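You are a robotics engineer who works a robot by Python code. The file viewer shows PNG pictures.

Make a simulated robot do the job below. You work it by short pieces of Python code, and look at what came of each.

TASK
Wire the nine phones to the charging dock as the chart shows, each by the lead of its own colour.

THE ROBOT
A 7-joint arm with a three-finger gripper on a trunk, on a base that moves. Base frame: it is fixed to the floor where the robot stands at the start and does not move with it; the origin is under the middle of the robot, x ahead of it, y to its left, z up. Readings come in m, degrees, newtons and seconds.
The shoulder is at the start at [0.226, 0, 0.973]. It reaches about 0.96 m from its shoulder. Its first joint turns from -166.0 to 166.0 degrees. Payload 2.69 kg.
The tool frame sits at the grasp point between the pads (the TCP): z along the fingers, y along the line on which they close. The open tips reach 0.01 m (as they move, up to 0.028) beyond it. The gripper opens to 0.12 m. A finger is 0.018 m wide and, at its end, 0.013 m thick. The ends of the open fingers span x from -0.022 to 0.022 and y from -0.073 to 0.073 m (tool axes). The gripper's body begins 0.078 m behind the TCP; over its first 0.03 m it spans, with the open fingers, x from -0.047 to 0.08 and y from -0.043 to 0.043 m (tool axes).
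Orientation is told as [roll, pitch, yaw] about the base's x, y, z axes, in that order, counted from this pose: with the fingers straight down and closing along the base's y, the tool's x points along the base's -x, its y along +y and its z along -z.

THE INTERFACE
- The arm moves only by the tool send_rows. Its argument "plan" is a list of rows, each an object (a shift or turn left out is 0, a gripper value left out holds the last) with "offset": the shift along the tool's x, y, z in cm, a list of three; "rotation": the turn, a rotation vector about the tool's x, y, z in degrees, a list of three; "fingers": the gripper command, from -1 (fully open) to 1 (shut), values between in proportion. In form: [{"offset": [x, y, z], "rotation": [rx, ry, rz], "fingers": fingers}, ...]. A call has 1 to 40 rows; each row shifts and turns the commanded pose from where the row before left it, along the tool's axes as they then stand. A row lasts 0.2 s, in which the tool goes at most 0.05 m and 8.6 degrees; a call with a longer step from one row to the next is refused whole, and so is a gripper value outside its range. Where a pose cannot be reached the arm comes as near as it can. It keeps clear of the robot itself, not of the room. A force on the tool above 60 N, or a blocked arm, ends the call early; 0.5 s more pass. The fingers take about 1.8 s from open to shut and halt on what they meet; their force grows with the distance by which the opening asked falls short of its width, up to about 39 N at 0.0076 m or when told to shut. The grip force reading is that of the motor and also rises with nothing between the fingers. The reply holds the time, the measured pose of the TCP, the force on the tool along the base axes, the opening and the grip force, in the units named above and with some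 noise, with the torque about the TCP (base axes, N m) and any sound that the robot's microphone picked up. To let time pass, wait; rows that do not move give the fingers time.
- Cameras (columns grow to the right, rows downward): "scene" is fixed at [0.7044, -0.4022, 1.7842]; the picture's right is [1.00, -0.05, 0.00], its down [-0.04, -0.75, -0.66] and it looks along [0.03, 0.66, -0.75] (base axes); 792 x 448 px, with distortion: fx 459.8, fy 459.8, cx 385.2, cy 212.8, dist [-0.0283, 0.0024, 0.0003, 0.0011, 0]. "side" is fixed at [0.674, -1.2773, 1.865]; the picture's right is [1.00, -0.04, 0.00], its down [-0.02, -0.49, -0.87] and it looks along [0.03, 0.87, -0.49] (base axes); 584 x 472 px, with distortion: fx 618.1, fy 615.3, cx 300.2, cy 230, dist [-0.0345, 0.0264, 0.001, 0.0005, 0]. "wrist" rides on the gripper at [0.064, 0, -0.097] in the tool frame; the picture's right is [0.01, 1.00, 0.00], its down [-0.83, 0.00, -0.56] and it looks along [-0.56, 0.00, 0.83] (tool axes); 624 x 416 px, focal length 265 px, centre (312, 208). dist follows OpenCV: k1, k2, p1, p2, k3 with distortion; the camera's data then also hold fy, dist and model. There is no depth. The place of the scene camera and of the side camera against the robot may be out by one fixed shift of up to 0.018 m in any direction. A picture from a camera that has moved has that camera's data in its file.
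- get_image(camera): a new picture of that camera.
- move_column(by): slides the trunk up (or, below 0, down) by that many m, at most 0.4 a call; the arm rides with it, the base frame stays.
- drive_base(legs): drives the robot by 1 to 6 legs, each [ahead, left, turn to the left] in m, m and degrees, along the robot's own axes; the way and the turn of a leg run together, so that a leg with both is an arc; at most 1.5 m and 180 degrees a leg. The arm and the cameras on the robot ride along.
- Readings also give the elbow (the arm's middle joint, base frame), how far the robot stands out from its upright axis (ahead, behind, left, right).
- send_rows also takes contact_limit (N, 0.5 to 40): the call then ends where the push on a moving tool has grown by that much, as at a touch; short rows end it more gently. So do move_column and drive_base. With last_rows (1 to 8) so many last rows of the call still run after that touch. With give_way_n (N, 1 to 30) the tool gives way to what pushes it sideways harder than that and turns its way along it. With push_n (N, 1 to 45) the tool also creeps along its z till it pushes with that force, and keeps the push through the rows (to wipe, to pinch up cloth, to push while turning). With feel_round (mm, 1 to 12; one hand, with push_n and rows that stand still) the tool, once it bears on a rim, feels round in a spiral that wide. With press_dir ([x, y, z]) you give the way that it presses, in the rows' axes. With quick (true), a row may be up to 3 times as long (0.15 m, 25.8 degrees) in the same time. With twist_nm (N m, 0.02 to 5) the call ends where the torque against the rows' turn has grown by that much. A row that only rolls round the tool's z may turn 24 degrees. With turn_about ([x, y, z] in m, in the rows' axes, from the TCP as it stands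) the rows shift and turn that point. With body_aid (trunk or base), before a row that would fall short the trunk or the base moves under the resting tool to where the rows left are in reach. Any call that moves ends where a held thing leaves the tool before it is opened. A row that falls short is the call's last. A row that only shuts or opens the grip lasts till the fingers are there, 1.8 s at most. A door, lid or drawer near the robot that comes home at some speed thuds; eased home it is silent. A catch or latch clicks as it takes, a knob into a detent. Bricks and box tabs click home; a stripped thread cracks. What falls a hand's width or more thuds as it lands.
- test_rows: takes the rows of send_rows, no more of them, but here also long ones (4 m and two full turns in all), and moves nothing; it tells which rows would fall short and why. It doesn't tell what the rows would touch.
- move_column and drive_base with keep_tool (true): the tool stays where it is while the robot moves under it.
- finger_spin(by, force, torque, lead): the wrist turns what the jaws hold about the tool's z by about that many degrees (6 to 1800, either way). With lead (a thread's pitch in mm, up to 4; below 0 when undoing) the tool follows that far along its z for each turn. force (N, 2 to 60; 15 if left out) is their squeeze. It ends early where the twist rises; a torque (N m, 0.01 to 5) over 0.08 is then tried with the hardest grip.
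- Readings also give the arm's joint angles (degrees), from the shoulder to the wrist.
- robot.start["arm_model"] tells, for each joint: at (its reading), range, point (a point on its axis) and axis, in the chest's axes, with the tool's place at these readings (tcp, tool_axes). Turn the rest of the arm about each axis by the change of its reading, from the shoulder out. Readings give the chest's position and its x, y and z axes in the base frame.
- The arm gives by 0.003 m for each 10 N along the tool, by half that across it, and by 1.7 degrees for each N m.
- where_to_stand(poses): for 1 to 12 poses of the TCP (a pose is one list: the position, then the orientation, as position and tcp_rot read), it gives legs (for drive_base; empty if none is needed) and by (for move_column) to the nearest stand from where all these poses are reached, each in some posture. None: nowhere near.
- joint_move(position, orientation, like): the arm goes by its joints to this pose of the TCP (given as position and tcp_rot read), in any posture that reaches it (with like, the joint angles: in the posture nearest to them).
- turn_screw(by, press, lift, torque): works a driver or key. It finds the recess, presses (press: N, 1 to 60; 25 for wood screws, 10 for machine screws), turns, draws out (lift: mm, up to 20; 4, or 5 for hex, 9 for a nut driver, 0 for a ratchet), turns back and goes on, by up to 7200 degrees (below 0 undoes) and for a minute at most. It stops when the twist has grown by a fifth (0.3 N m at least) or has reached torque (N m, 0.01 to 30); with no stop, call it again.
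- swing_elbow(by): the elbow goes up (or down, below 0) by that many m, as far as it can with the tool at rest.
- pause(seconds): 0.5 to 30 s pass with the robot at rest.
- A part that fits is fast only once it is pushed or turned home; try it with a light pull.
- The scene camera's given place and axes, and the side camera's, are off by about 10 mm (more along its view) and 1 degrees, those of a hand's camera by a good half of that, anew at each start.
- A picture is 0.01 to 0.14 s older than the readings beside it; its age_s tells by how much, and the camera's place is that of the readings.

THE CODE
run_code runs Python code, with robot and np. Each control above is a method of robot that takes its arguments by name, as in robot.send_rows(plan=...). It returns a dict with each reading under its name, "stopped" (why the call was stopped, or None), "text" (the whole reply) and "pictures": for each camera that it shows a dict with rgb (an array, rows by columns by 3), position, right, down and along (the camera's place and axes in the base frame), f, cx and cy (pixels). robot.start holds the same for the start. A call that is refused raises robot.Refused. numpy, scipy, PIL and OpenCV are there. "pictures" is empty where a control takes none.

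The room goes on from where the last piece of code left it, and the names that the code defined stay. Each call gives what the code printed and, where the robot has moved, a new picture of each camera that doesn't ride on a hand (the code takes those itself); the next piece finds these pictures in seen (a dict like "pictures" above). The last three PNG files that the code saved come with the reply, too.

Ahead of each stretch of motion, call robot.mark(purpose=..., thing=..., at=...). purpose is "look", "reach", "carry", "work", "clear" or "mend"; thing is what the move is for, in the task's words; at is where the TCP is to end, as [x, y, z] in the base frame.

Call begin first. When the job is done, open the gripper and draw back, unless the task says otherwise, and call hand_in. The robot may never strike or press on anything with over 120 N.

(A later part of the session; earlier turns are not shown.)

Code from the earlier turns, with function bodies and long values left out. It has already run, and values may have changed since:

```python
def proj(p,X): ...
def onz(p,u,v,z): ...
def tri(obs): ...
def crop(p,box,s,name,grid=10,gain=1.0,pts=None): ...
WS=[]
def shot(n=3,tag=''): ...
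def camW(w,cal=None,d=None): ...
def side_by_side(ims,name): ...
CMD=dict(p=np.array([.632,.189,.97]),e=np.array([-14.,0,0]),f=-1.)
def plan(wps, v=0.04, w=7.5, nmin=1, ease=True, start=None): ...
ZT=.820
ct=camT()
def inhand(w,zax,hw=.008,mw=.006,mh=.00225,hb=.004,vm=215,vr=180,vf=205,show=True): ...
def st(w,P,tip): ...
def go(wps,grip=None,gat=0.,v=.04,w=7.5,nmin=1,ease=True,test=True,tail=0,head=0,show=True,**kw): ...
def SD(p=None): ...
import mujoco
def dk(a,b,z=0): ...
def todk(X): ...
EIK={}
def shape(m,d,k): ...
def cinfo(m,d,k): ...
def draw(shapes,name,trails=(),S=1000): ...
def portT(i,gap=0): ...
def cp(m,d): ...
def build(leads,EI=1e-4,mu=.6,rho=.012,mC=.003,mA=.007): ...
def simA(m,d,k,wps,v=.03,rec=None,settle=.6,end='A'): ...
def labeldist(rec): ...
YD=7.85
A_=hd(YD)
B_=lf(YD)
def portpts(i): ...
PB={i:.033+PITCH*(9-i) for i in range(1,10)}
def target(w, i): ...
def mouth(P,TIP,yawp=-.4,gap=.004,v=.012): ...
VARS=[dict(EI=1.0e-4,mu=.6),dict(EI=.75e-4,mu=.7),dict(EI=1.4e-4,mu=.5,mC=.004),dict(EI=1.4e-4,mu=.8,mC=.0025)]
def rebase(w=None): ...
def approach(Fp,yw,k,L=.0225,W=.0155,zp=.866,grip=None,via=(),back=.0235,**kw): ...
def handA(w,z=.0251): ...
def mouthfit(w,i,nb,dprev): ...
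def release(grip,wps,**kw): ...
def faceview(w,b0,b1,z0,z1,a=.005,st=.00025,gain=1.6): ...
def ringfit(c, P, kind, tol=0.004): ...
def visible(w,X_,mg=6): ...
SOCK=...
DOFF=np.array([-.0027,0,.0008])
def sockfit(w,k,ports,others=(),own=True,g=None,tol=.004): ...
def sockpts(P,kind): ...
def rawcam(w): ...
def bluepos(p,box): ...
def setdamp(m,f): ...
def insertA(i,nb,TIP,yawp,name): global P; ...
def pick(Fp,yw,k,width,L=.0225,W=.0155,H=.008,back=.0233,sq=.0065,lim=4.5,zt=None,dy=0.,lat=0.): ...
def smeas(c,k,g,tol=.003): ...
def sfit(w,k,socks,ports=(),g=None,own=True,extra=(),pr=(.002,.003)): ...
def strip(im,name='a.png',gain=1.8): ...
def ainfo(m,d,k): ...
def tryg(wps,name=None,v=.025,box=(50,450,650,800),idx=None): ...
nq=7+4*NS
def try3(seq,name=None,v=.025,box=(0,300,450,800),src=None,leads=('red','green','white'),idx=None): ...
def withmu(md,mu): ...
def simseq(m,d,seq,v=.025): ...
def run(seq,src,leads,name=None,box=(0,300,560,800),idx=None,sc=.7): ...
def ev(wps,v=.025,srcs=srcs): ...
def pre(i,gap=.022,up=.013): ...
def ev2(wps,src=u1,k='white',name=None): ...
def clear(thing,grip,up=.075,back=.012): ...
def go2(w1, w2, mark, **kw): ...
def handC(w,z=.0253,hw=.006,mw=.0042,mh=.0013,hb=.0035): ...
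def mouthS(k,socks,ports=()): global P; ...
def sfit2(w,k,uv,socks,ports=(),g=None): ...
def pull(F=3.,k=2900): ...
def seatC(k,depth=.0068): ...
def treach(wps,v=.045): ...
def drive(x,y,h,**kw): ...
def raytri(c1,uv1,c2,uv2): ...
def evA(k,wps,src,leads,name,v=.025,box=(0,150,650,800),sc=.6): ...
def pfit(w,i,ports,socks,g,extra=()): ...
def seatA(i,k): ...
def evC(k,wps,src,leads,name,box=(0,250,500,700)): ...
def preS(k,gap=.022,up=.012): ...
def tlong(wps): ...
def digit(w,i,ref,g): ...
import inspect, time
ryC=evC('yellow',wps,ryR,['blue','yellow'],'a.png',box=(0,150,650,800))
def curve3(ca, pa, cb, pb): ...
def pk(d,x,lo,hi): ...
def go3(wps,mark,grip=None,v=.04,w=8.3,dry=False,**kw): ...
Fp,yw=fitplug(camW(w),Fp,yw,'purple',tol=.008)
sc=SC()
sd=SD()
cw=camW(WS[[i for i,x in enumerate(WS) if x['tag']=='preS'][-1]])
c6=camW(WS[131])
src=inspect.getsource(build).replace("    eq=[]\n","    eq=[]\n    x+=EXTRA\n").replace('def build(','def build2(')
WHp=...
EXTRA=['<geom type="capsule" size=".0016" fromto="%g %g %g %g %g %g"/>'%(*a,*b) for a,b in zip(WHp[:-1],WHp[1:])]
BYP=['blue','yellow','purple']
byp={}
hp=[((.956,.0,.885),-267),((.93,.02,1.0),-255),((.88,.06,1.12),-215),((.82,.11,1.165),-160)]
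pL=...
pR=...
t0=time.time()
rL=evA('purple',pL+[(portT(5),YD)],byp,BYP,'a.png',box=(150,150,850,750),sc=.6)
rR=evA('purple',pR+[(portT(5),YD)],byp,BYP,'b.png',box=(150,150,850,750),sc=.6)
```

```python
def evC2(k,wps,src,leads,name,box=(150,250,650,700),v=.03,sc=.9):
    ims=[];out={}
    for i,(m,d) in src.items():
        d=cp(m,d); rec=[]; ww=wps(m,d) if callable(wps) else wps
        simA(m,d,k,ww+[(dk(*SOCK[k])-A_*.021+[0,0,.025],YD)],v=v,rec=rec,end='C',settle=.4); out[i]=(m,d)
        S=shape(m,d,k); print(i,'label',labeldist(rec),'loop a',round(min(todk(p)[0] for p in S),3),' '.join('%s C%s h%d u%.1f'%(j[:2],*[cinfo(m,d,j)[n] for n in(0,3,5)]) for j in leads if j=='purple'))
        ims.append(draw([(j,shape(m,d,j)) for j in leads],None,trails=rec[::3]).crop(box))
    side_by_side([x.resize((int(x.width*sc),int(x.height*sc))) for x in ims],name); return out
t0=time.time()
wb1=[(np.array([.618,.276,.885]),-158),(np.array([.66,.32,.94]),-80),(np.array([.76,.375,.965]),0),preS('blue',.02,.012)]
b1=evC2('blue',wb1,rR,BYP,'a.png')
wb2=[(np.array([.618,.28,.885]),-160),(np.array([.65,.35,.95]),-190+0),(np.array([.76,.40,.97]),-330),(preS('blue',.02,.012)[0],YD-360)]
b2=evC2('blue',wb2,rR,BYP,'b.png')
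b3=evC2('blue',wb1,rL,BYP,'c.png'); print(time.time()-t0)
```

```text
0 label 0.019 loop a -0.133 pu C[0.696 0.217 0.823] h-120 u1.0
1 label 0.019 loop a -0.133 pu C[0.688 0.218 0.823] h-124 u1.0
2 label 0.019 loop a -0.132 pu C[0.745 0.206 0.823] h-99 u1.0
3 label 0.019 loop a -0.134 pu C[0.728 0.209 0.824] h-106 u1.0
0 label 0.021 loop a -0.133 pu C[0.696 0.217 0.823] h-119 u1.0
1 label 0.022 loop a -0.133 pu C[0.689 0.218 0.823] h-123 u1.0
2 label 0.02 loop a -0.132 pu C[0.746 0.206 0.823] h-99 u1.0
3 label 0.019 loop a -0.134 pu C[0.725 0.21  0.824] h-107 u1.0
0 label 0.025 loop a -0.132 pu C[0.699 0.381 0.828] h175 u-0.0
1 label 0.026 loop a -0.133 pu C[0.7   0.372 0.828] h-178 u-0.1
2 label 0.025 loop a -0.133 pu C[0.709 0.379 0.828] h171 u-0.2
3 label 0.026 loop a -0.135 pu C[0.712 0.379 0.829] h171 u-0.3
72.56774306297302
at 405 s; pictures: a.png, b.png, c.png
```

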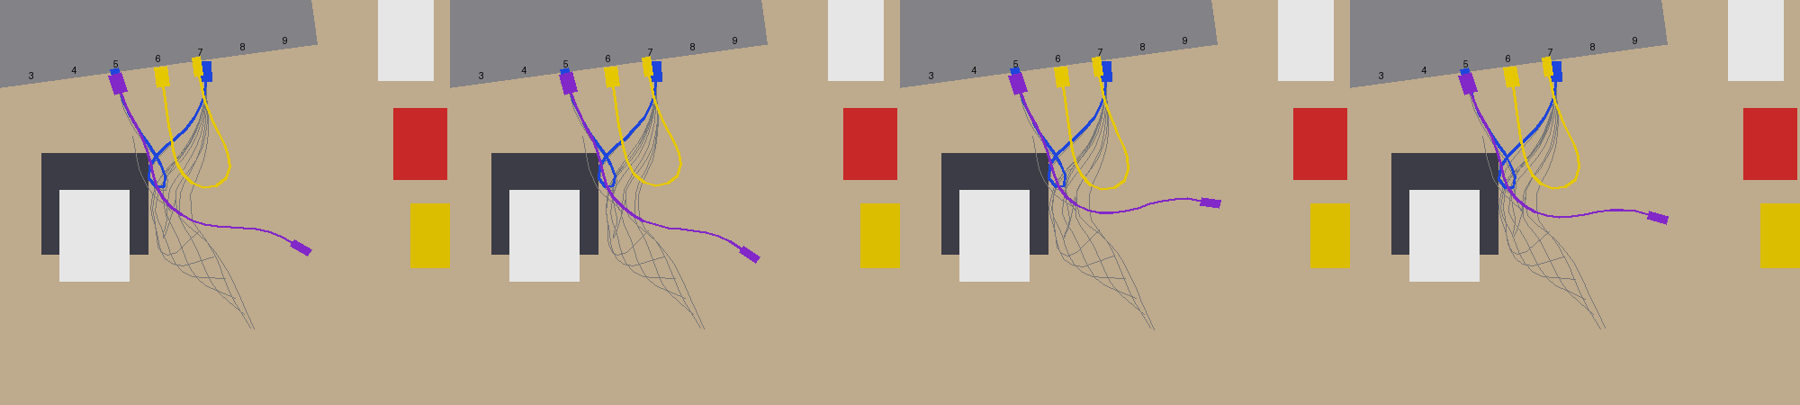

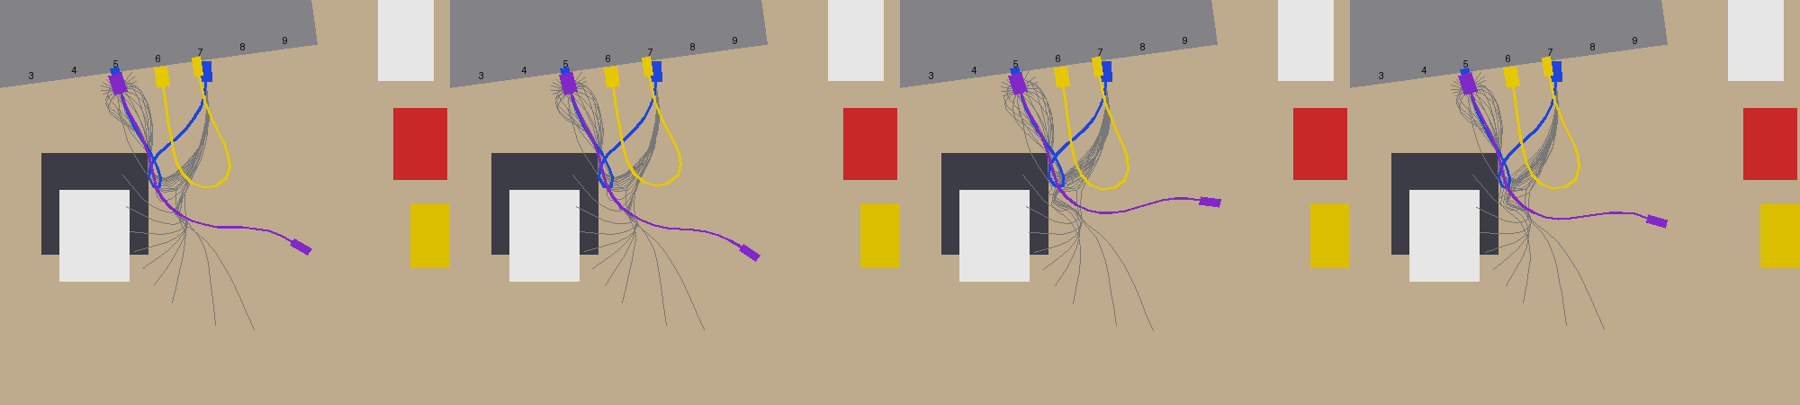

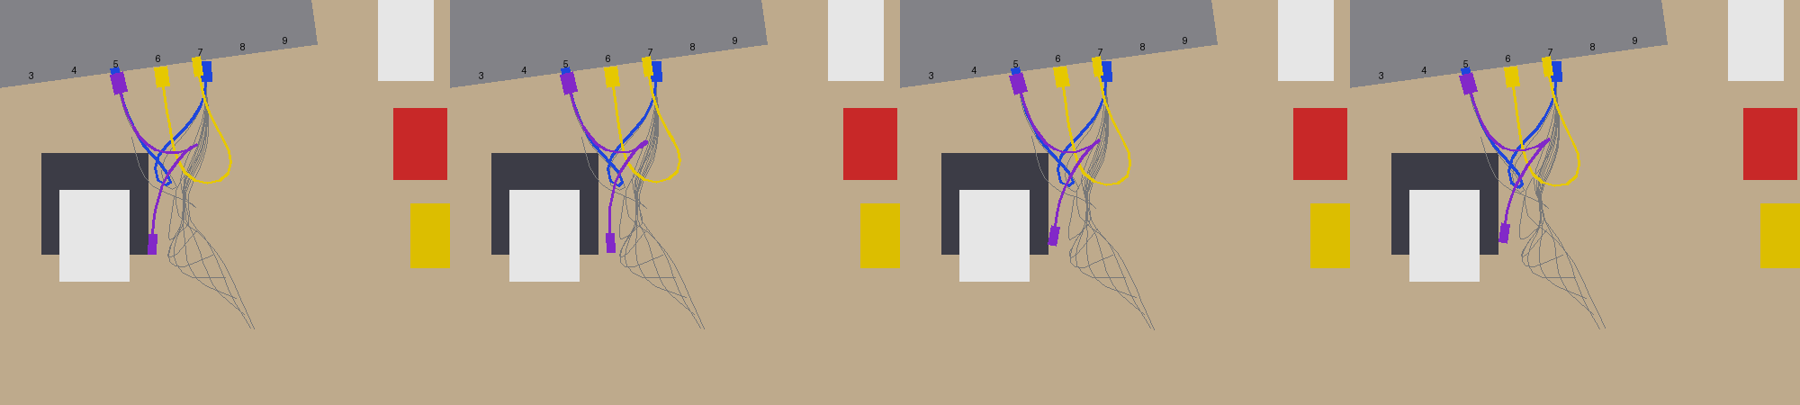

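```python
BOX={'GLASS':((.927,.099,ZT+.002),(.055,.036,.003)),'CABLE':((.81,.083,ZT+.009),(.042,.033,.009)),'CELL':((.708,.068,ZT+.006),(.038,.028,.006))}
def clear(rec):
    o={}
    for n,(c,s) in BOX.items():
        o[n]=round(min(np.linalg.norm(np.clip(np.abs(np.vstack([S,S[-1]+(S[-1]-S[-2])*.3])-c)-s,0,None),axis=1).min() for S in rec),3)
    blk=np.array([dk(-.148,.05,.086),dk(-.148,.07,.087),dk(-.126,.046,.077),dk(-.134,.088,.081)])
    o['black']=round(min(np.linalg.norm(S[:,None]-blk[None],axis=2).min() for S in rec),3)
    return o
def evA2(k,wps,src,leads,name,v=.025,box=(150,150,850,750),sc=.6):
    ims=[];out={}
    for i,(m,d) in src.items():
        d=cp(m,d); rec=[]; simA(m,d,k,wps,v=v,rec=rec,settle=.4); out[i]=(m,d)
        print(i,'label',labeldist(rec),{a:float(b) for a,b in clear(rec).items()},' '.join('%s C%s h%d u%.1f'%(j[:2],*[cinfo(m,d,j)[n] for n in(0,3,5)]) for j in leads if j!='yellow'))
        ims.append(draw([(j,shape(m,d,j)) for j in leads],None,trails=[np.array([s[-1] for s in rec])]).crop(box))
    if name: side_by_side([x.resize((int(x.width*sc),int(x.height*sc))) for x in ims],name)
    return out
hp=[((.957,-.002,.885),-267),((.925,-.005,1.0),-250),((.865,-.005,1.11),-210),((.80,.03,1.17),-160),((.72,.13,1.172),-90),((.665,.20,1.145),-25),((.66,.23,1.108),5)]
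tp_=[((.735,.29,1.01),10),((.81,.352,.93),10),pre(5,.014)]
rR2=evA2('purple',hp+tp_+[(portT(5),YD)],byp,BYP,'a.png')
st0=dict(CMD); CMD['p']=np.array(hp[0][0]); 
ps,es=plan(hp[1:],.025); print(len(ps)); CMD.update(st0)
print(tlong(hp+tp_))
```

```text
0 label 0.034 {'GLASS': 0.034, 'CABLE': 0.052, 'CELL': 0.077, 'black': 0.066} bl C[0.618 0.272 0.823] h-156 u1.0 pu C[0.681 0.226 0.823] h-125 u1.0
1 label 0.035 {'GLASS': 0.035, 'CABLE': 0.037, 'CELL': 0.06, 'black': 0.065} bl C[0.618 0.272 0.823] h-156 u1.0 pu C[0.669 0.228 0.823] h-131 u1.0
2 label 0.026 {'GLASS': 0.034, 'CABLE': 0.058, 'CELL': 0.084, 'black': 0.067} bl C[0.616 0.273 0.823] h-157 u1.0 pu C[0.692 0.225 0.823] h-121 u1.0
3 label 0.032 {'GLASS': 0.034, 'CABLE': 0.074, 'CELL': 0.102, 'black': 0.067} bl C[0.619 0.272 0.823] h-155 u1.0 pu C[0.702 0.224 0.823] h-118 u1.0
42
(19, 'would fall short: row 6, 7, 8 (row 6: joint 2, 6 at its end (1 is at the shoulder); short by 0.007 m and 3.0 degrees; another posture of the arm reaches the last pose; with body_aid the robot looks for a place from which the rows are in reach)')
at 405 s; pictures: scene, side, a.png
```

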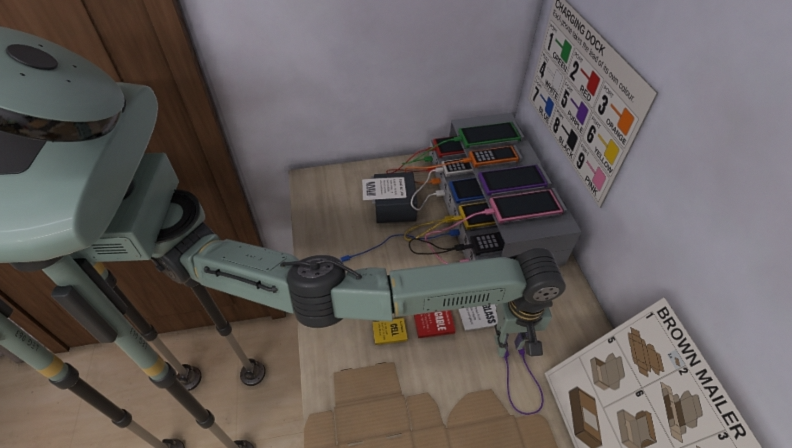

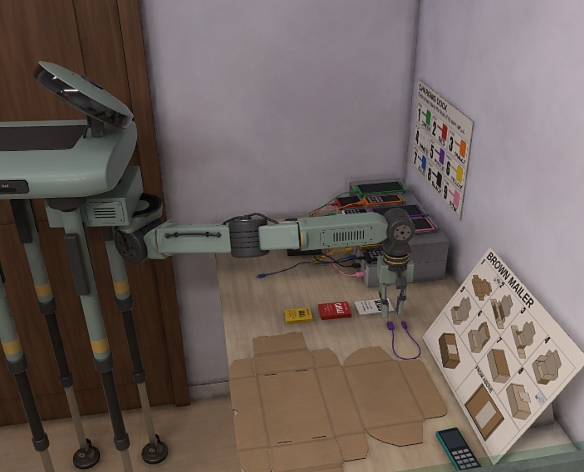

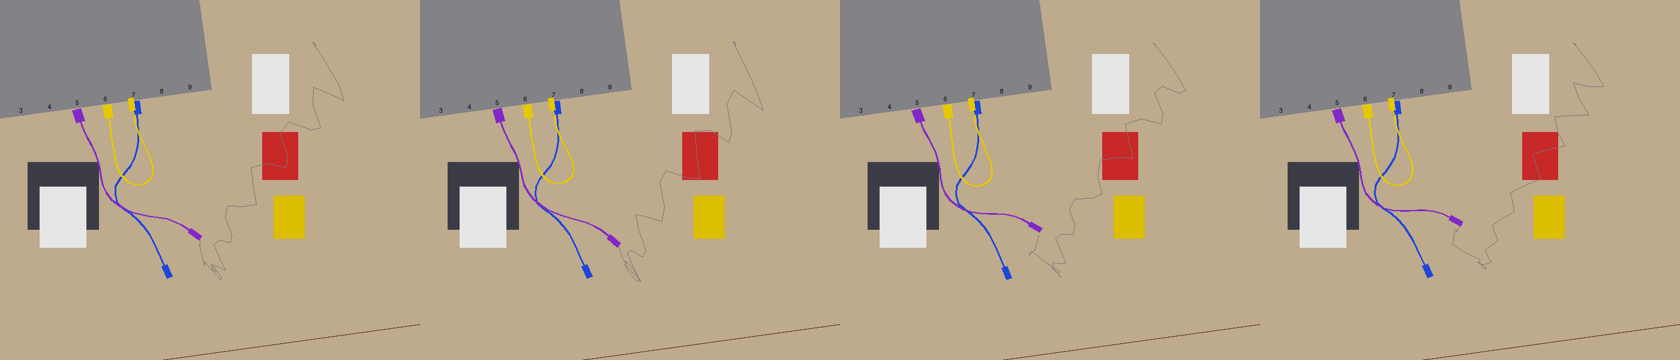

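```python
Fp,yw=approach(Fp,yw,'purple',zp=.864,back=.0235,v=.025); print(Fp,yw)
crop(WS[-1],(200,100,420,260),5,'a.png',gain=1.2)
```

```text
t 405.4 p [0.958, -0.0035, 0.8657] rot [-0.1, -0.1, 92.7] F [0.1, 0.6, 0.0] grip 0.026 0.0 q [35.6, 103.9, -108.1, 43.4, -67.3, 88.1, 92.7] el [0.5969, -0.0063, 1.0983]  
front [0.958  0.0199 0.828 ] yaw -266.2 W 0.0154 L 0.0254 scatter 0.00004
[0.958  0.0199 0.828 ] -266.1998893080091
at 405 s; pictures: scene, side, b.png, a.png
```

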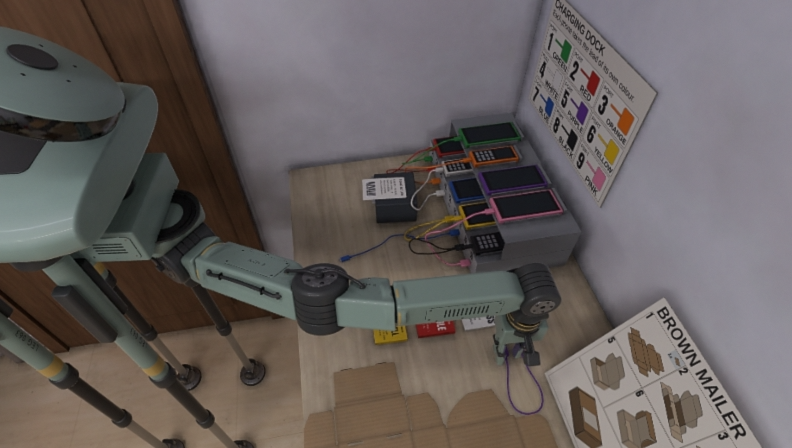

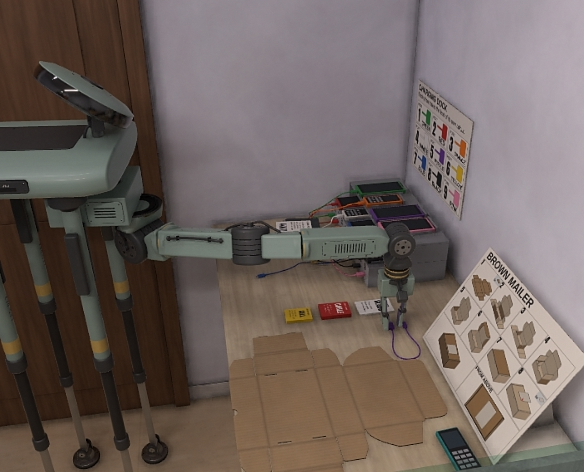

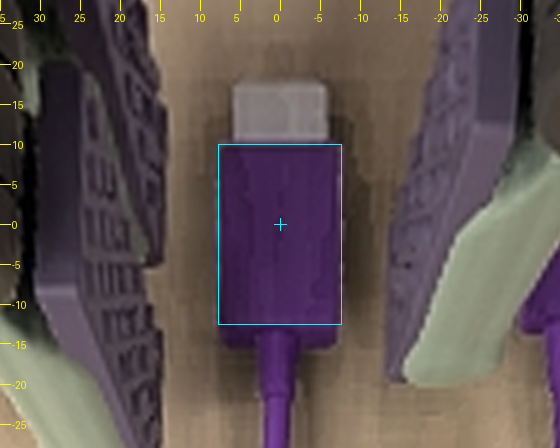

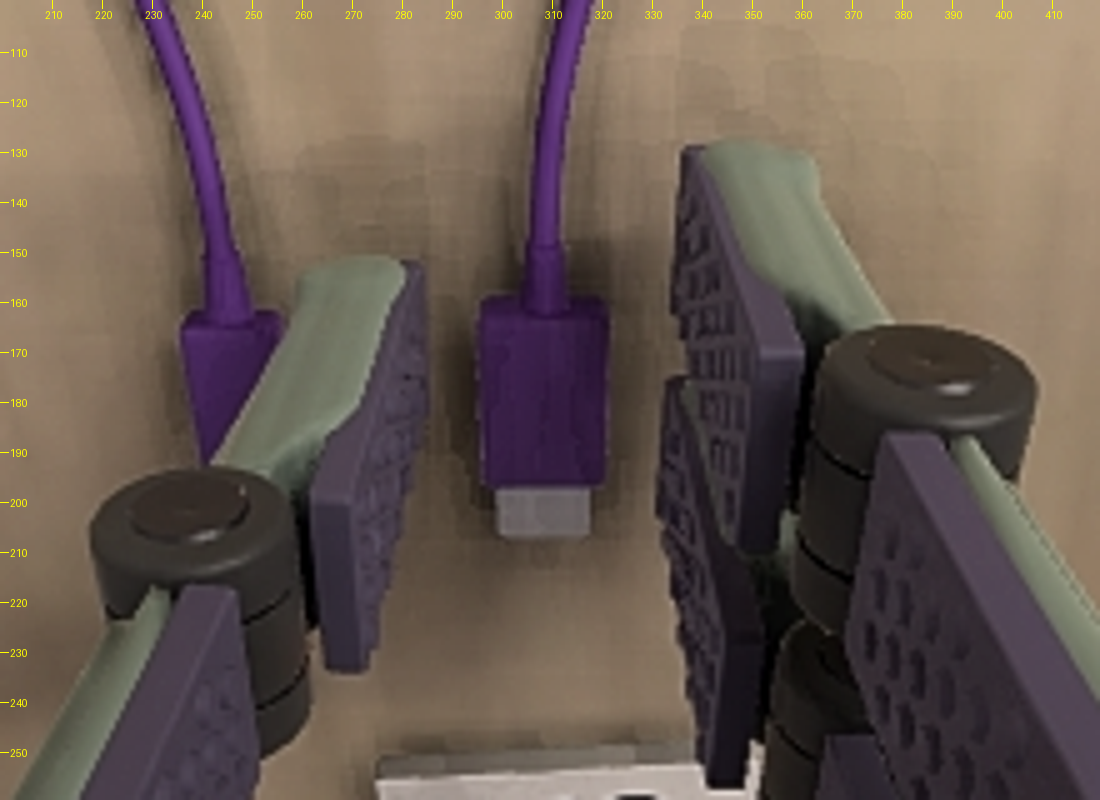

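```python
w=pick(Fp,yw,'purple',.0155,back=.0238)
TIP=handA(w,z=.0245+w['lift']); print(TIP,w['lift']); inhand(w,TIP[2])
crop(w,(270,150,350,240),8,'a.png',gain=1.8)
```

```text
t 407.9 p [0.9582, -0.0016, 0.8485] rot [0.0, 0.2, 93.9] F [-0.1, 0.7, 0.5] grip 0.026 0.0 q [35.8, 102.8, -108.5, 44.8, -68.0, 86.5, 92.5] el [0.5964, -0.0106, 1.0914] STOP stopped in row 10: the force on the tool changed by as much as was asked; the commanded pose now lies on the row's line, as far along as the tool got
front [0.9577 0.0208 0.8268] yaw -266.1 W 0.0164 L 0.0258 scatter 0.00004
front in hand [-0.0221 -0.0003  0.0203] yaw -359.9
t 409.3 p [0.9576, -0.0035, 0.8489] rot [0.0, 0.2, 93.9] F [-0.2, 0.1, 0.0] grip 0.0162 31.7 q [35.9, 102.8, -108.5, 44.7, -68.1, 86.5, 92.4] el [0.5964, -0.0106, 1.0914]  
front v 210.7 x -0.0235 metal y -0.0005
[np.float64(-0.03270892437584799), np.float64(-0.00045959400971627663), 0.024900000000000002] 0.0004
metal 297.5 317.7 [-0.0278 -0.0005  0.0227] w 0.0119
rear 291.6 325.5 [-0.0039 -0.0002  0.0214] w 0.018
front 291.8 322.5 [-0.0199 -0.0008  0.0214] w 0.0174
at 409 s; pictures: scene, side, a.png
```

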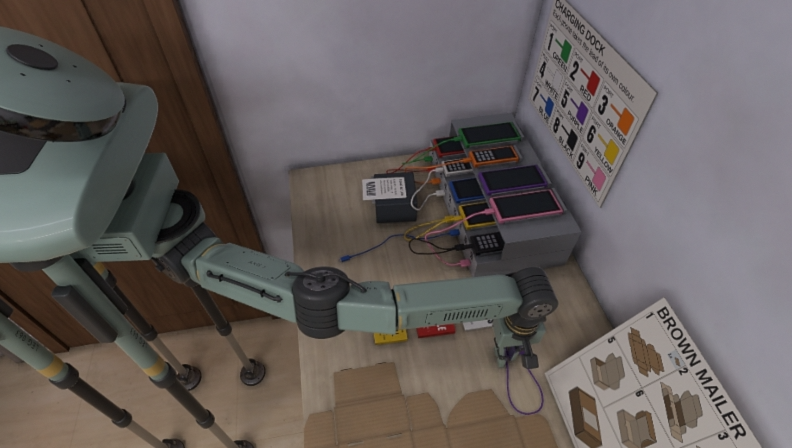

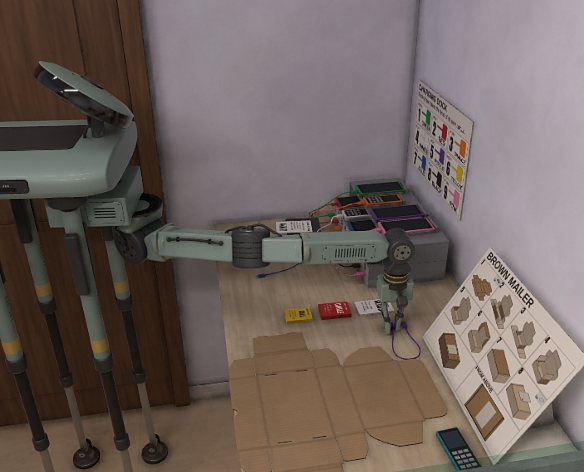

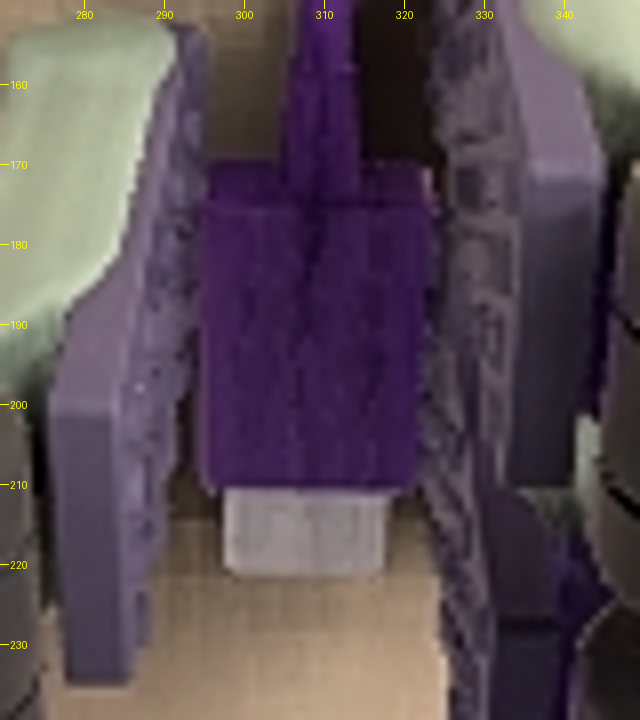

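```python
yawp=-1.2; TIP=[-.0327,-.0005,.0249]
rebase()
hp=[((.956,-.004,.885),-266),((.92,-.008,1.0),-250),((.85,-.008,1.105),-210),((.775,.025,1.155),-160),((.705,.125,1.16),-90),((.662,.20,1.142),-25),((.658,.23,1.108),5)]
print(tlong(hp+tp_), len(plan(hp,.026,8.3)[0]))
rR2=evA2('purple',hp+tp_+[(portT(5),YD)],byp,BYP,'a.png')
```

```text
(19, 'every row is in reach') 40
0 label 0.034 {'GLASS': 0.034, 'CABLE': 0.042, 'CELL': 0.061, 'black': 0.066} bl C[0.618 0.272 0.823] h-156 u1.0 pu C[0.68  0.226 0.823] h-125 u1.0
1 label 0.035 {'GLASS': 0.035, 'CABLE': 0.024, 'CELL': 0.041, 'black': 0.066} bl C[0.618 0.272 0.823] h-156 u1.0 pu C[0.67  0.227 0.823] h-130 u1.0
2 label 0.027 {'GLASS': 0.034, 'CABLE': 0.047, 'CELL': 0.068, 'black': 0.067} bl C[0.616 0.273 0.823] h-157 u1.0 pu C[0.699 0.222 0.823] h-118 u1.0
3 label 0.031 {'GLASS': 0.034, 'CABLE': 0.063, 'CELL': 0.094, 'black': 0.067} bl C[0.619 0.272 0.823] h-155 u1.0 pu C[0.703 0.224 0.823] h-118 u1.0
at 409 s; pictures: scene, side, a.png
```

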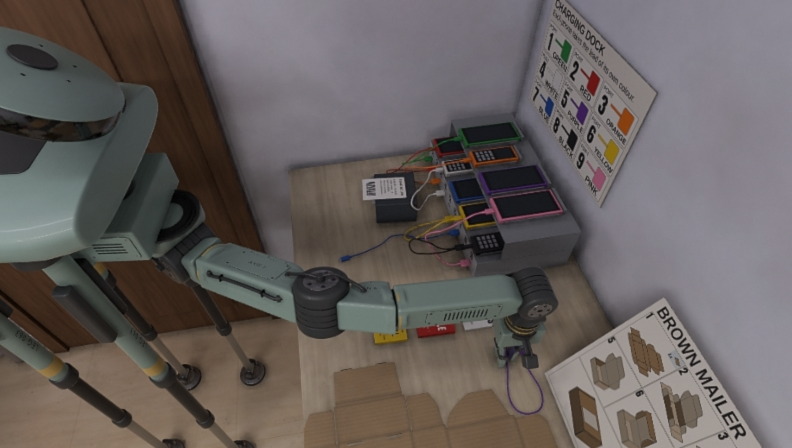

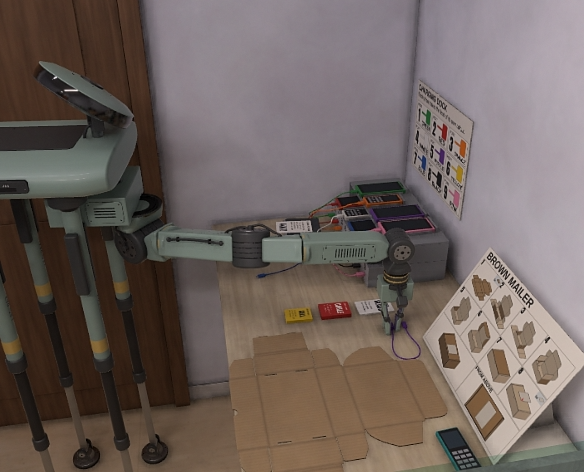

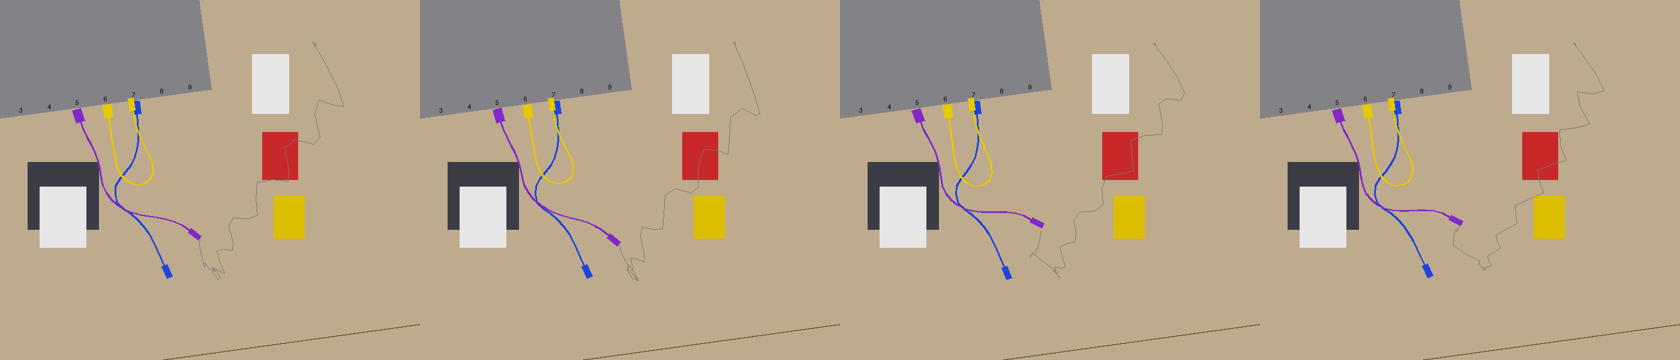

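```python
r=go3(hp,dict(purpose='carry',thing='purple big plug to port 5',at=[float(x) for x in portT(5)]),v=.026,w=8.3)
w=shot(3,'apex'); crop(w,(0,0,624,416),2,'a.png',grid=50,gain=1.2)
sd=SD(); crop(sd,(230,120,440,330),5,'b.png',gain=1.4)
```

```text
40 rows every row is in reach
t 417.7 p [0.6586, 0.2275, 1.1093] rot [-0.1, 0.3, 5.1] F [-0.1, 0.0, -1.0] grip 0.0166 31.7 q [51.8, 114.3, -56.4, 105.2, -54.9, 112.5, -116.9] el [0.5144, -0.0616, 1.1926]
at 418 s; pictures: scene, side, a.png, b.png
```

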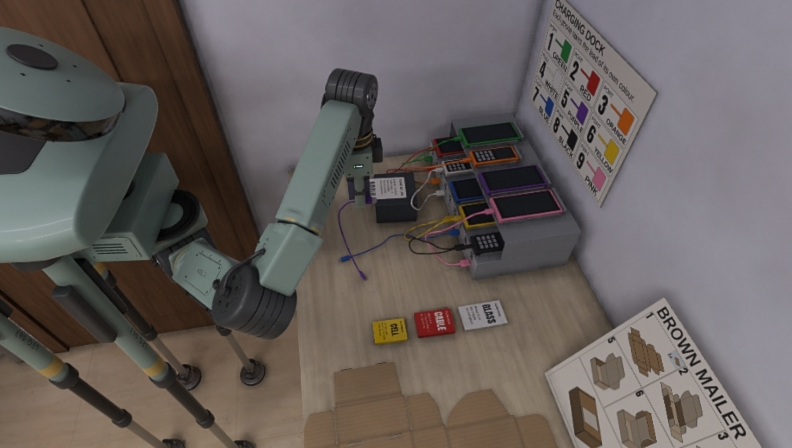

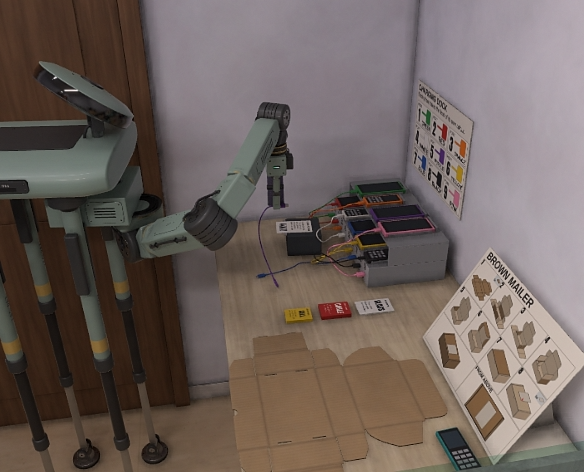

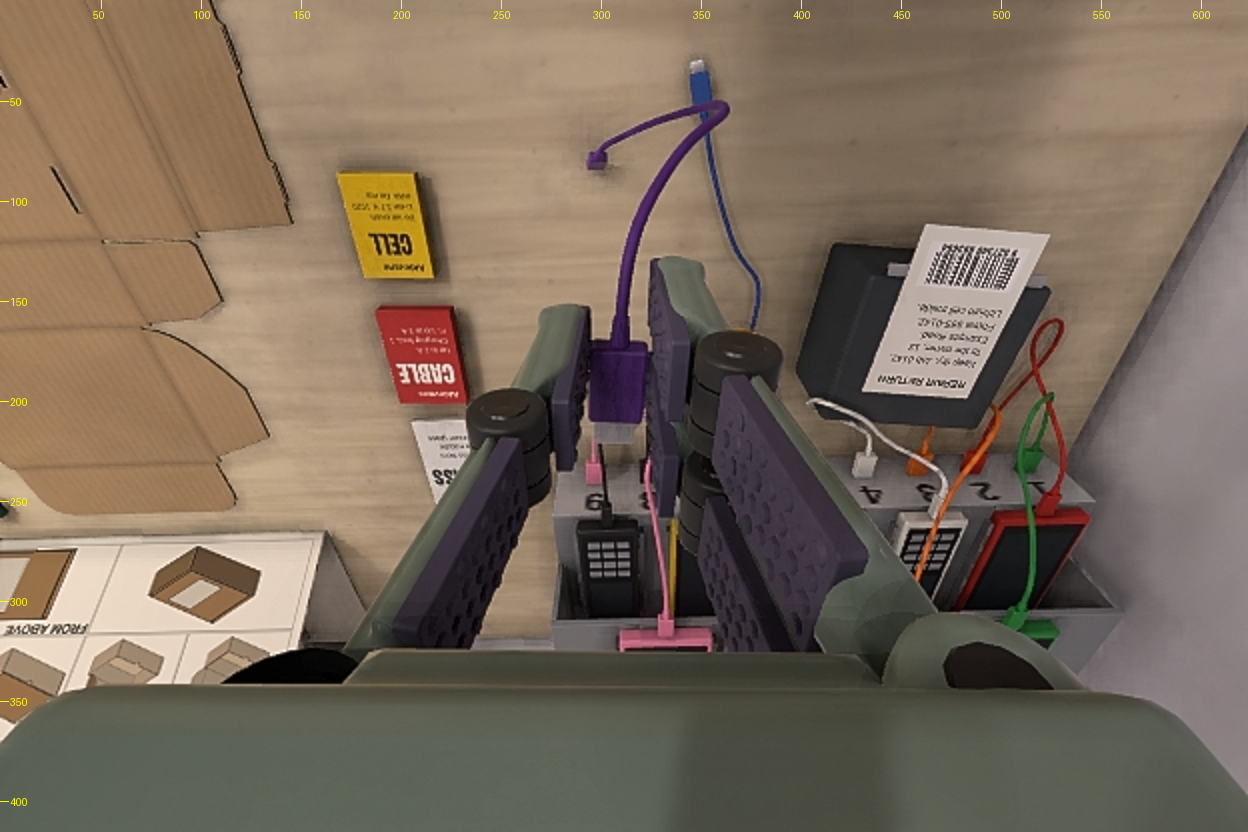

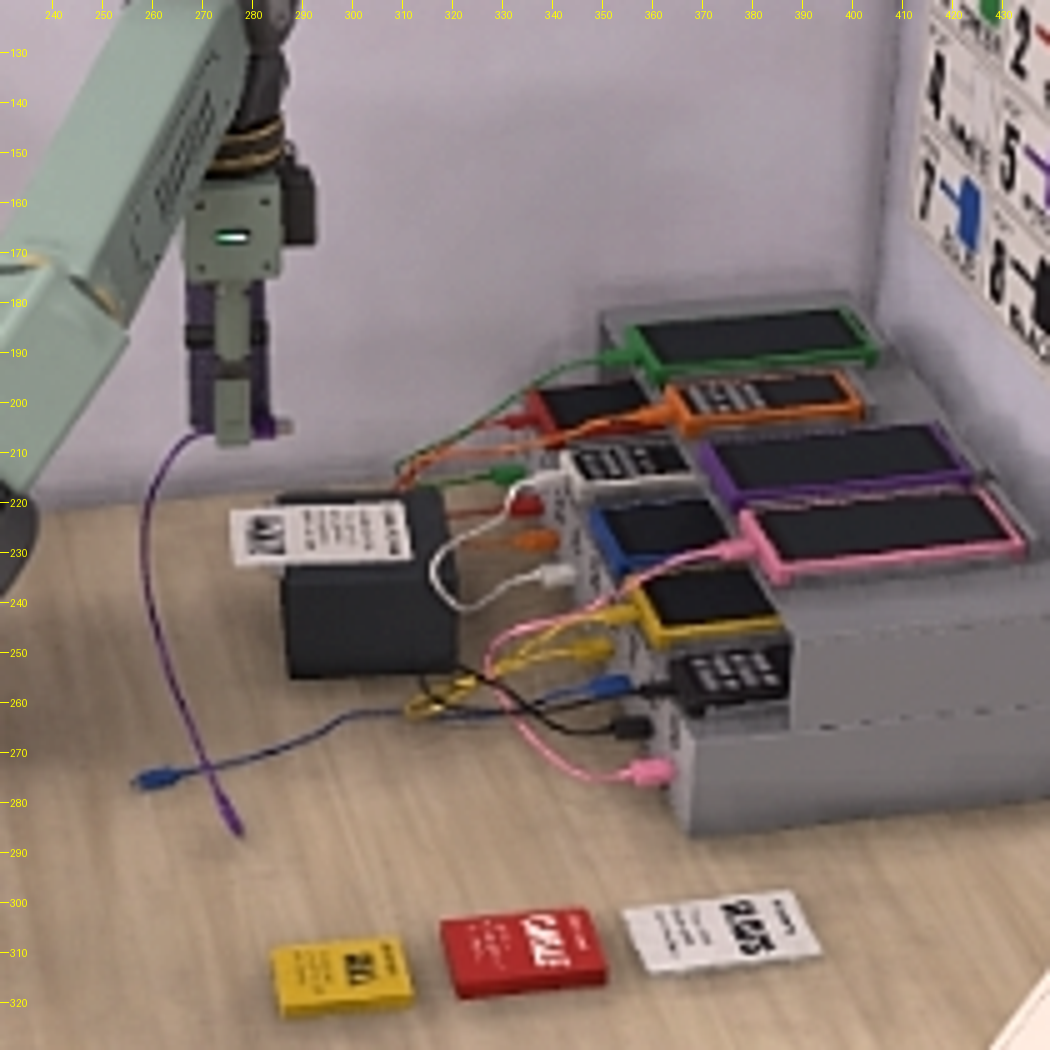

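```python
tp_=[((.735,.29,1.01),10),((.808,.35,.935),10),(dk(-.06,.205,.088),10),(pre(5,.014)[0]+B_*.001,YD+1.2)]
r=go(tp_,v=.025)
w=shot(4,'pre5')
crop(w,(0,0,624,416),2,'b.png',grid=50,gain=1.3)
crop(w,(270,160,350,270),8,'a.png',gain=1.8)
print(handA(w,z=.0249))
sd=SD(); crop(sd,(240,205,400,310),7,'c.png',gain=1.4)
```

```text
t 421.3 p [0.8391, 0.4123, 0.8864] rot [0.1, 0.2, 9.2] F [-0.8, 0.5, -0.4] grip 0.0166 31.9 q [15.1, 99.2, -86.7, 76.4, -81.5, 95.3, -127.0] el [0.6432, 0.1089, 1.0826]  
front v 210.7 x -0.0235 metal y -0.0011
[np.float64(-0.03267314542609384), np.float64(-0.0011141490608785076), 0.0249]
at 421 s; pictures: scene, side, b.png, a.png, c.png
```

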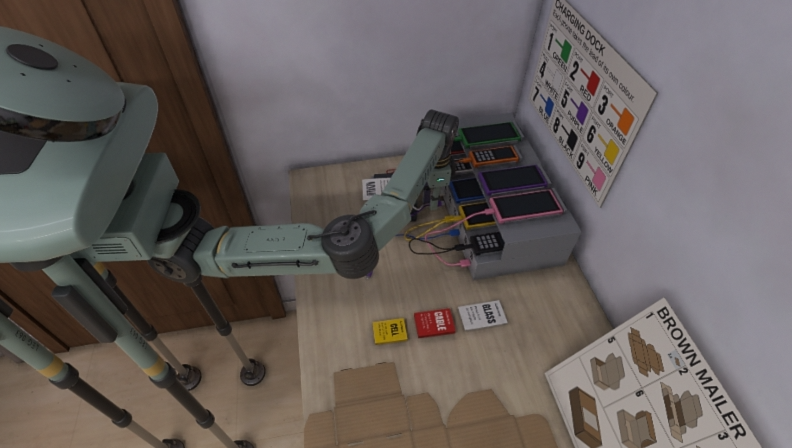

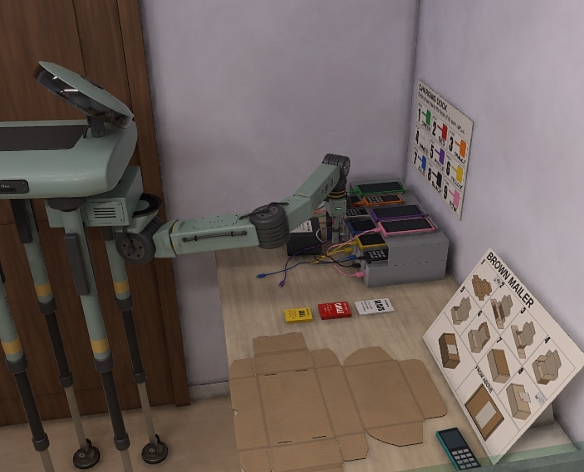

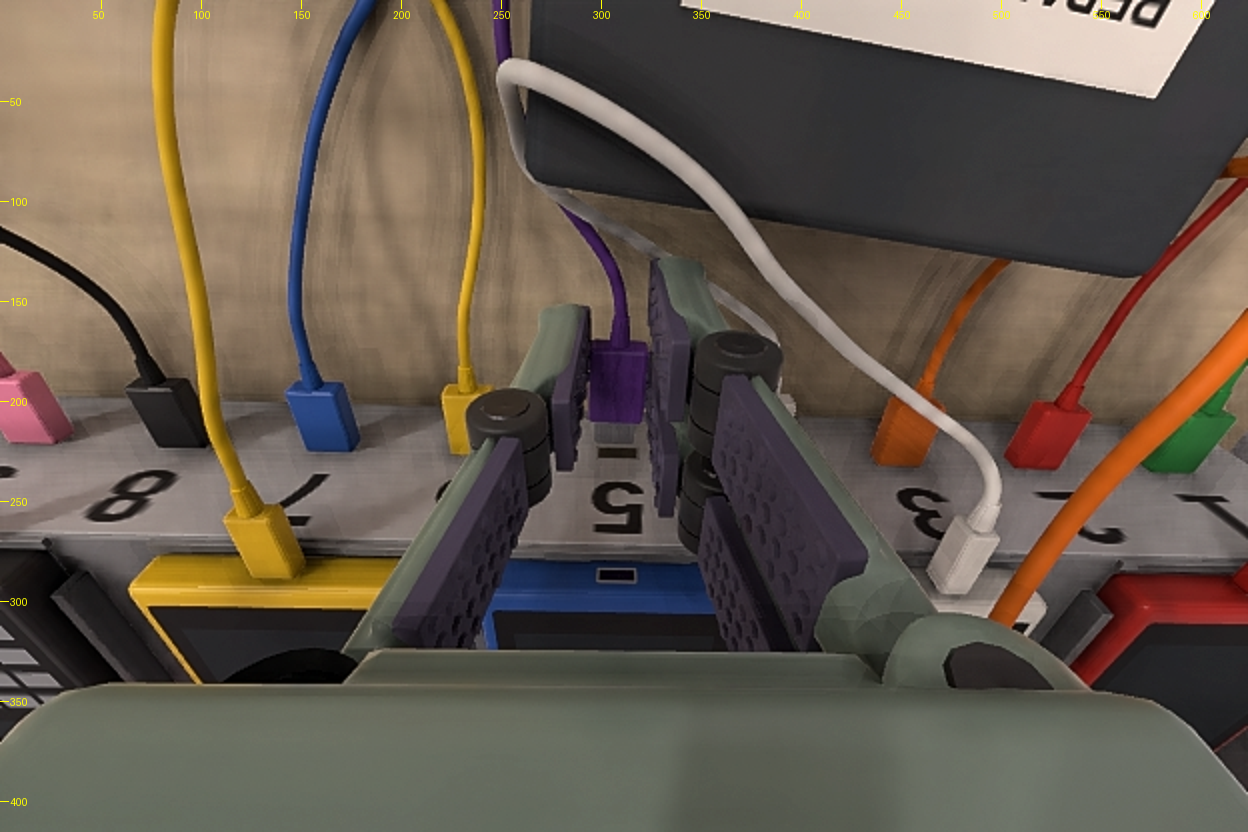

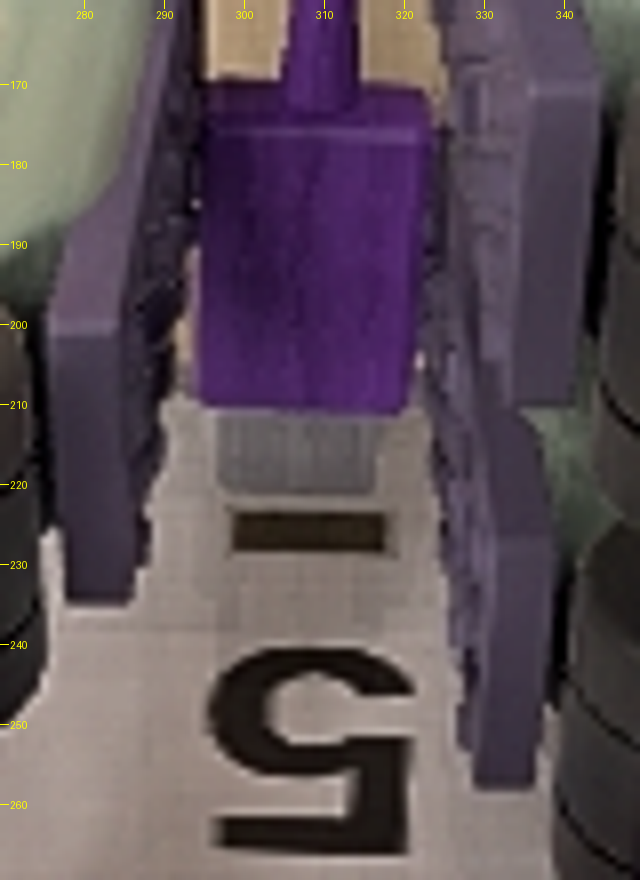

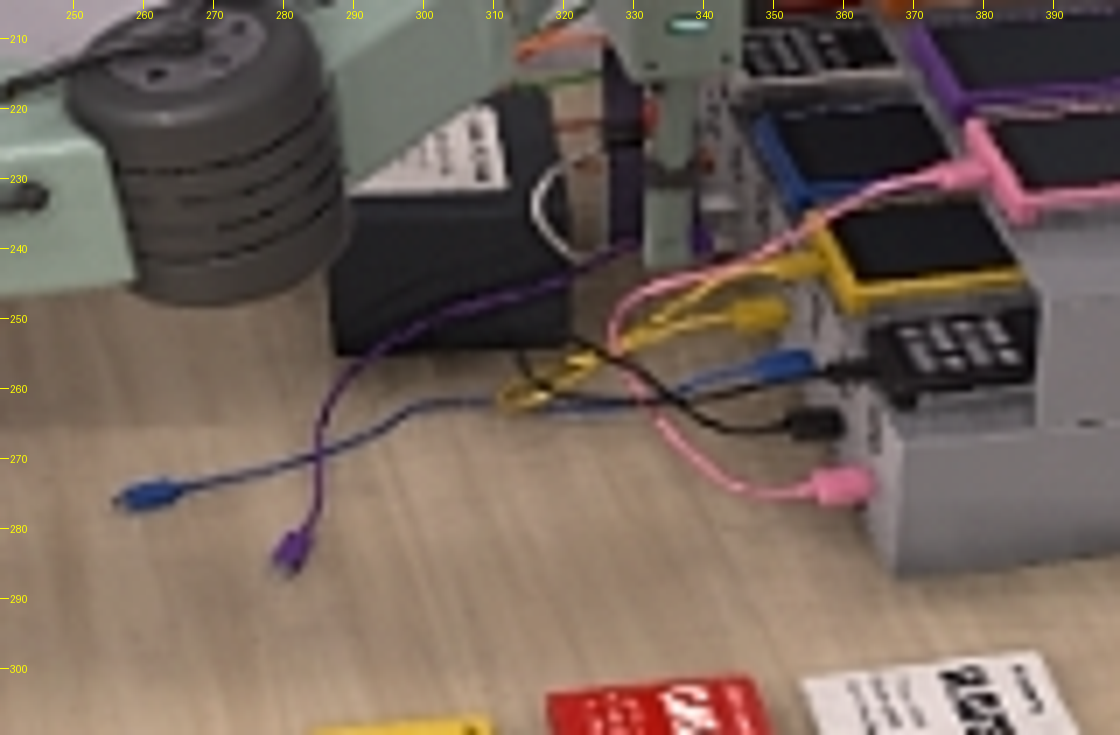

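```python
z=.0249
for nm,uv,zz in [('metal',(306.45,216),z-.00225),('front',(307.3,209),z-.004),('rear',(309.2,177),z-.004)]:
    print(nm,onz(ct,uv[0],uv[1],zz))
g=DOFF+B_*.001
E=[digit(w,8,WS[26],g)]
P=pfit(w,5,[5],['blue'],g,E); TIP=[-.0327,-.0013,.0249]; yawp=-2.6
print(P-dk(0,PB[5],.0267), st(w,P,TIP)); w5=w
```

```text
metal [-0.0286 -0.0011  0.0226]
front [-0.0223 -0.0007  0.0209]
rear [-0.0018  0.0001  0.0209]
digit 8 0.92 1.0 1.35
blue [307.9 287. ] (np.float64(0.0091), np.float64(0.0032))
d [ 0.0019 -0.001  -0.0006  0.0005 -0.0004 -0.001 ] res [-0.1 -0.1  0.3  0.4 -0.2 -0.3] sock [0.0043 0.3125] 0.07540000000000002
[-0.0019  0.001   0.0005] (array([-15.95,  -1.66,  13.88]), array([9.1 , 0.22, 0.2 ]))
at 421 s; pictures: none, as the robot has not moved
```

```python
w=mouth(P,TIP,yawp)
g=P-dk(0,PB[5],.0267)
E=[digit(w,8,WS[26],g),digit(w,5,w5,g)]
Pn=pfit(w,5,[],['blue'],g,E); print(Pn-P, st(w,Pn,TIP))
c=camW(w)
crop(w,(278,160,340,270),8,'a.png',gain=2.,pts=[proj(c,dk(0,PB[5]+s*.0065,.0267+.0028)) for s in(-1,1)])
```

```text
t 422.2 p [0.8517, 0.4143, 0.8723] rot [-0.4, -0.2, 10.1] F [0.0, -0.2, -0.1] grip 0.0166 31.7 q [13.7, 98.3, -88.0, 73.6, -83.0, 94.4, -129.6] el [0.6444, 0.1203, 1.0772]  
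tip-port (array([-3.13, -1.16, -2.32]), array([10.09, -0.24, -0.41]))
digit 8 0.77 -2.53 0.28
digit 5 0.94 -2.66 0.15
blue [306.6 292.9] (np.float64(0.0093), np.float64(0.0036))
d [ 0.002  -0.0012  0.002  -0.0004 -0.0005 -0.0007] res [-0.1 -0.   0.2  0.4 -0.1 -0.4] sock [0.0043 0.3125] 0.07540000000000002
[-0.0001  0.0002 -0.0025] (array([-3.07, -1.36,  0.2 ]), array([10.09, -0.24, -0.41]))
at 422 s; pictures: scene, side, a.png
```

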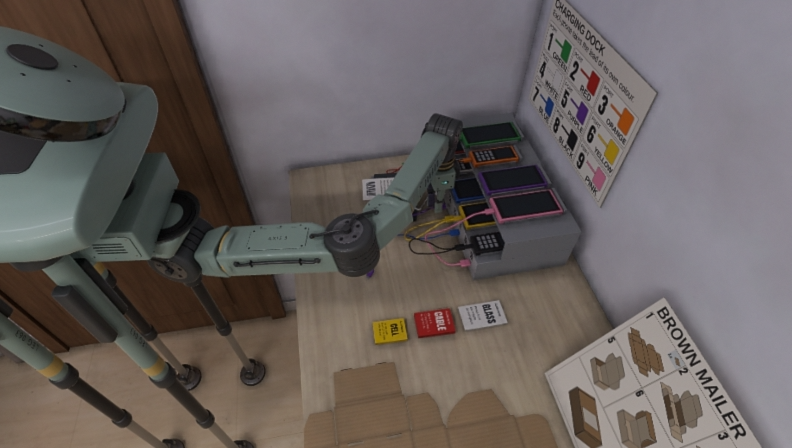

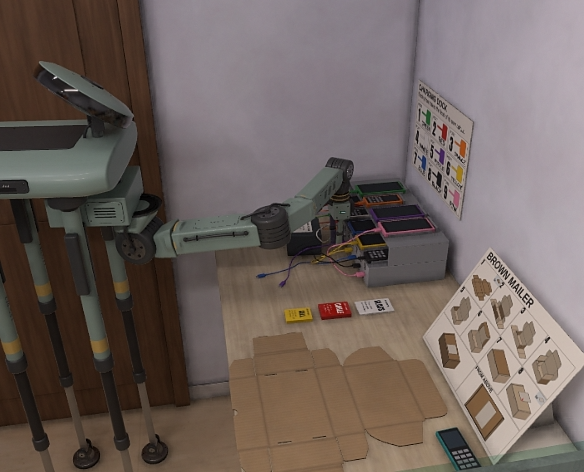

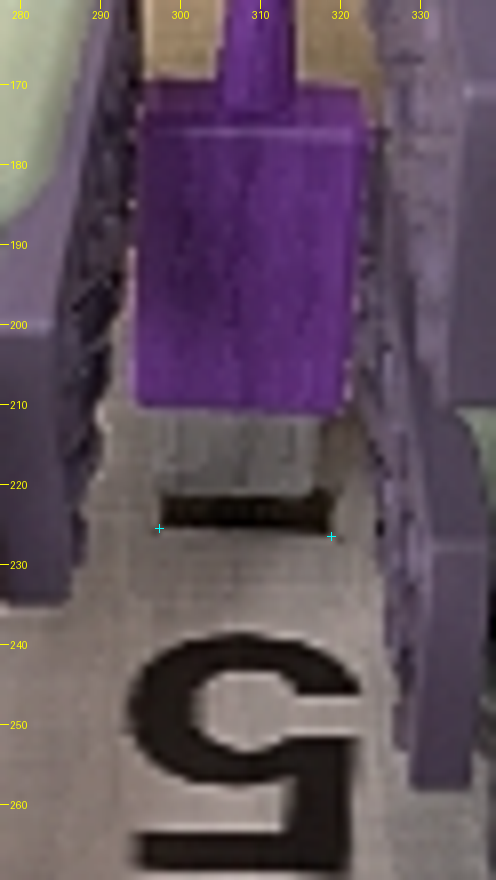

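```python
P=Pn+[0,0,.0003]
r=seatA(5,'purple')
```

```text
t 425.5 p [0.8642, 0.4176, 0.873] rot [-0.1, 0.9, 11.0] F [-5.3, -1.1, 2.5] grip 0.0166 31.9 q [11.6, 98.0, -88.2, 68.7, -82.6, 95.2, -133.1] el [0.6486, 0.1364, 1.0746] STOP stopped in row 14: the force on the tool changed by as much as was asked; the commanded pose now lies on the row's line, as far along as the tool got
['heard: snap'] [-0.05, 0.09, -0.04]
tip-port (array([ 7.9 , -0.26,  1.53]), array([10.99,  0.93, -0.15]))
t 427.0 p [0.8638, 0.4173, 0.8726] rot [0.5, 0.1, 10.9] F [3.7, 2.7, -0.3] grip 0.0166 32.0 q [12.5, 98.0, -87.9, 70.2, -82.8, 94.3, -132.6] el [0.6464, 0.1298, 1.0745]  
pull 2.8
(array([ 8.33, -0.66,  1.9 ]), array([10.94, -0.01,  0.36]))
at 427 s; pictures: scene, side, a.png
```

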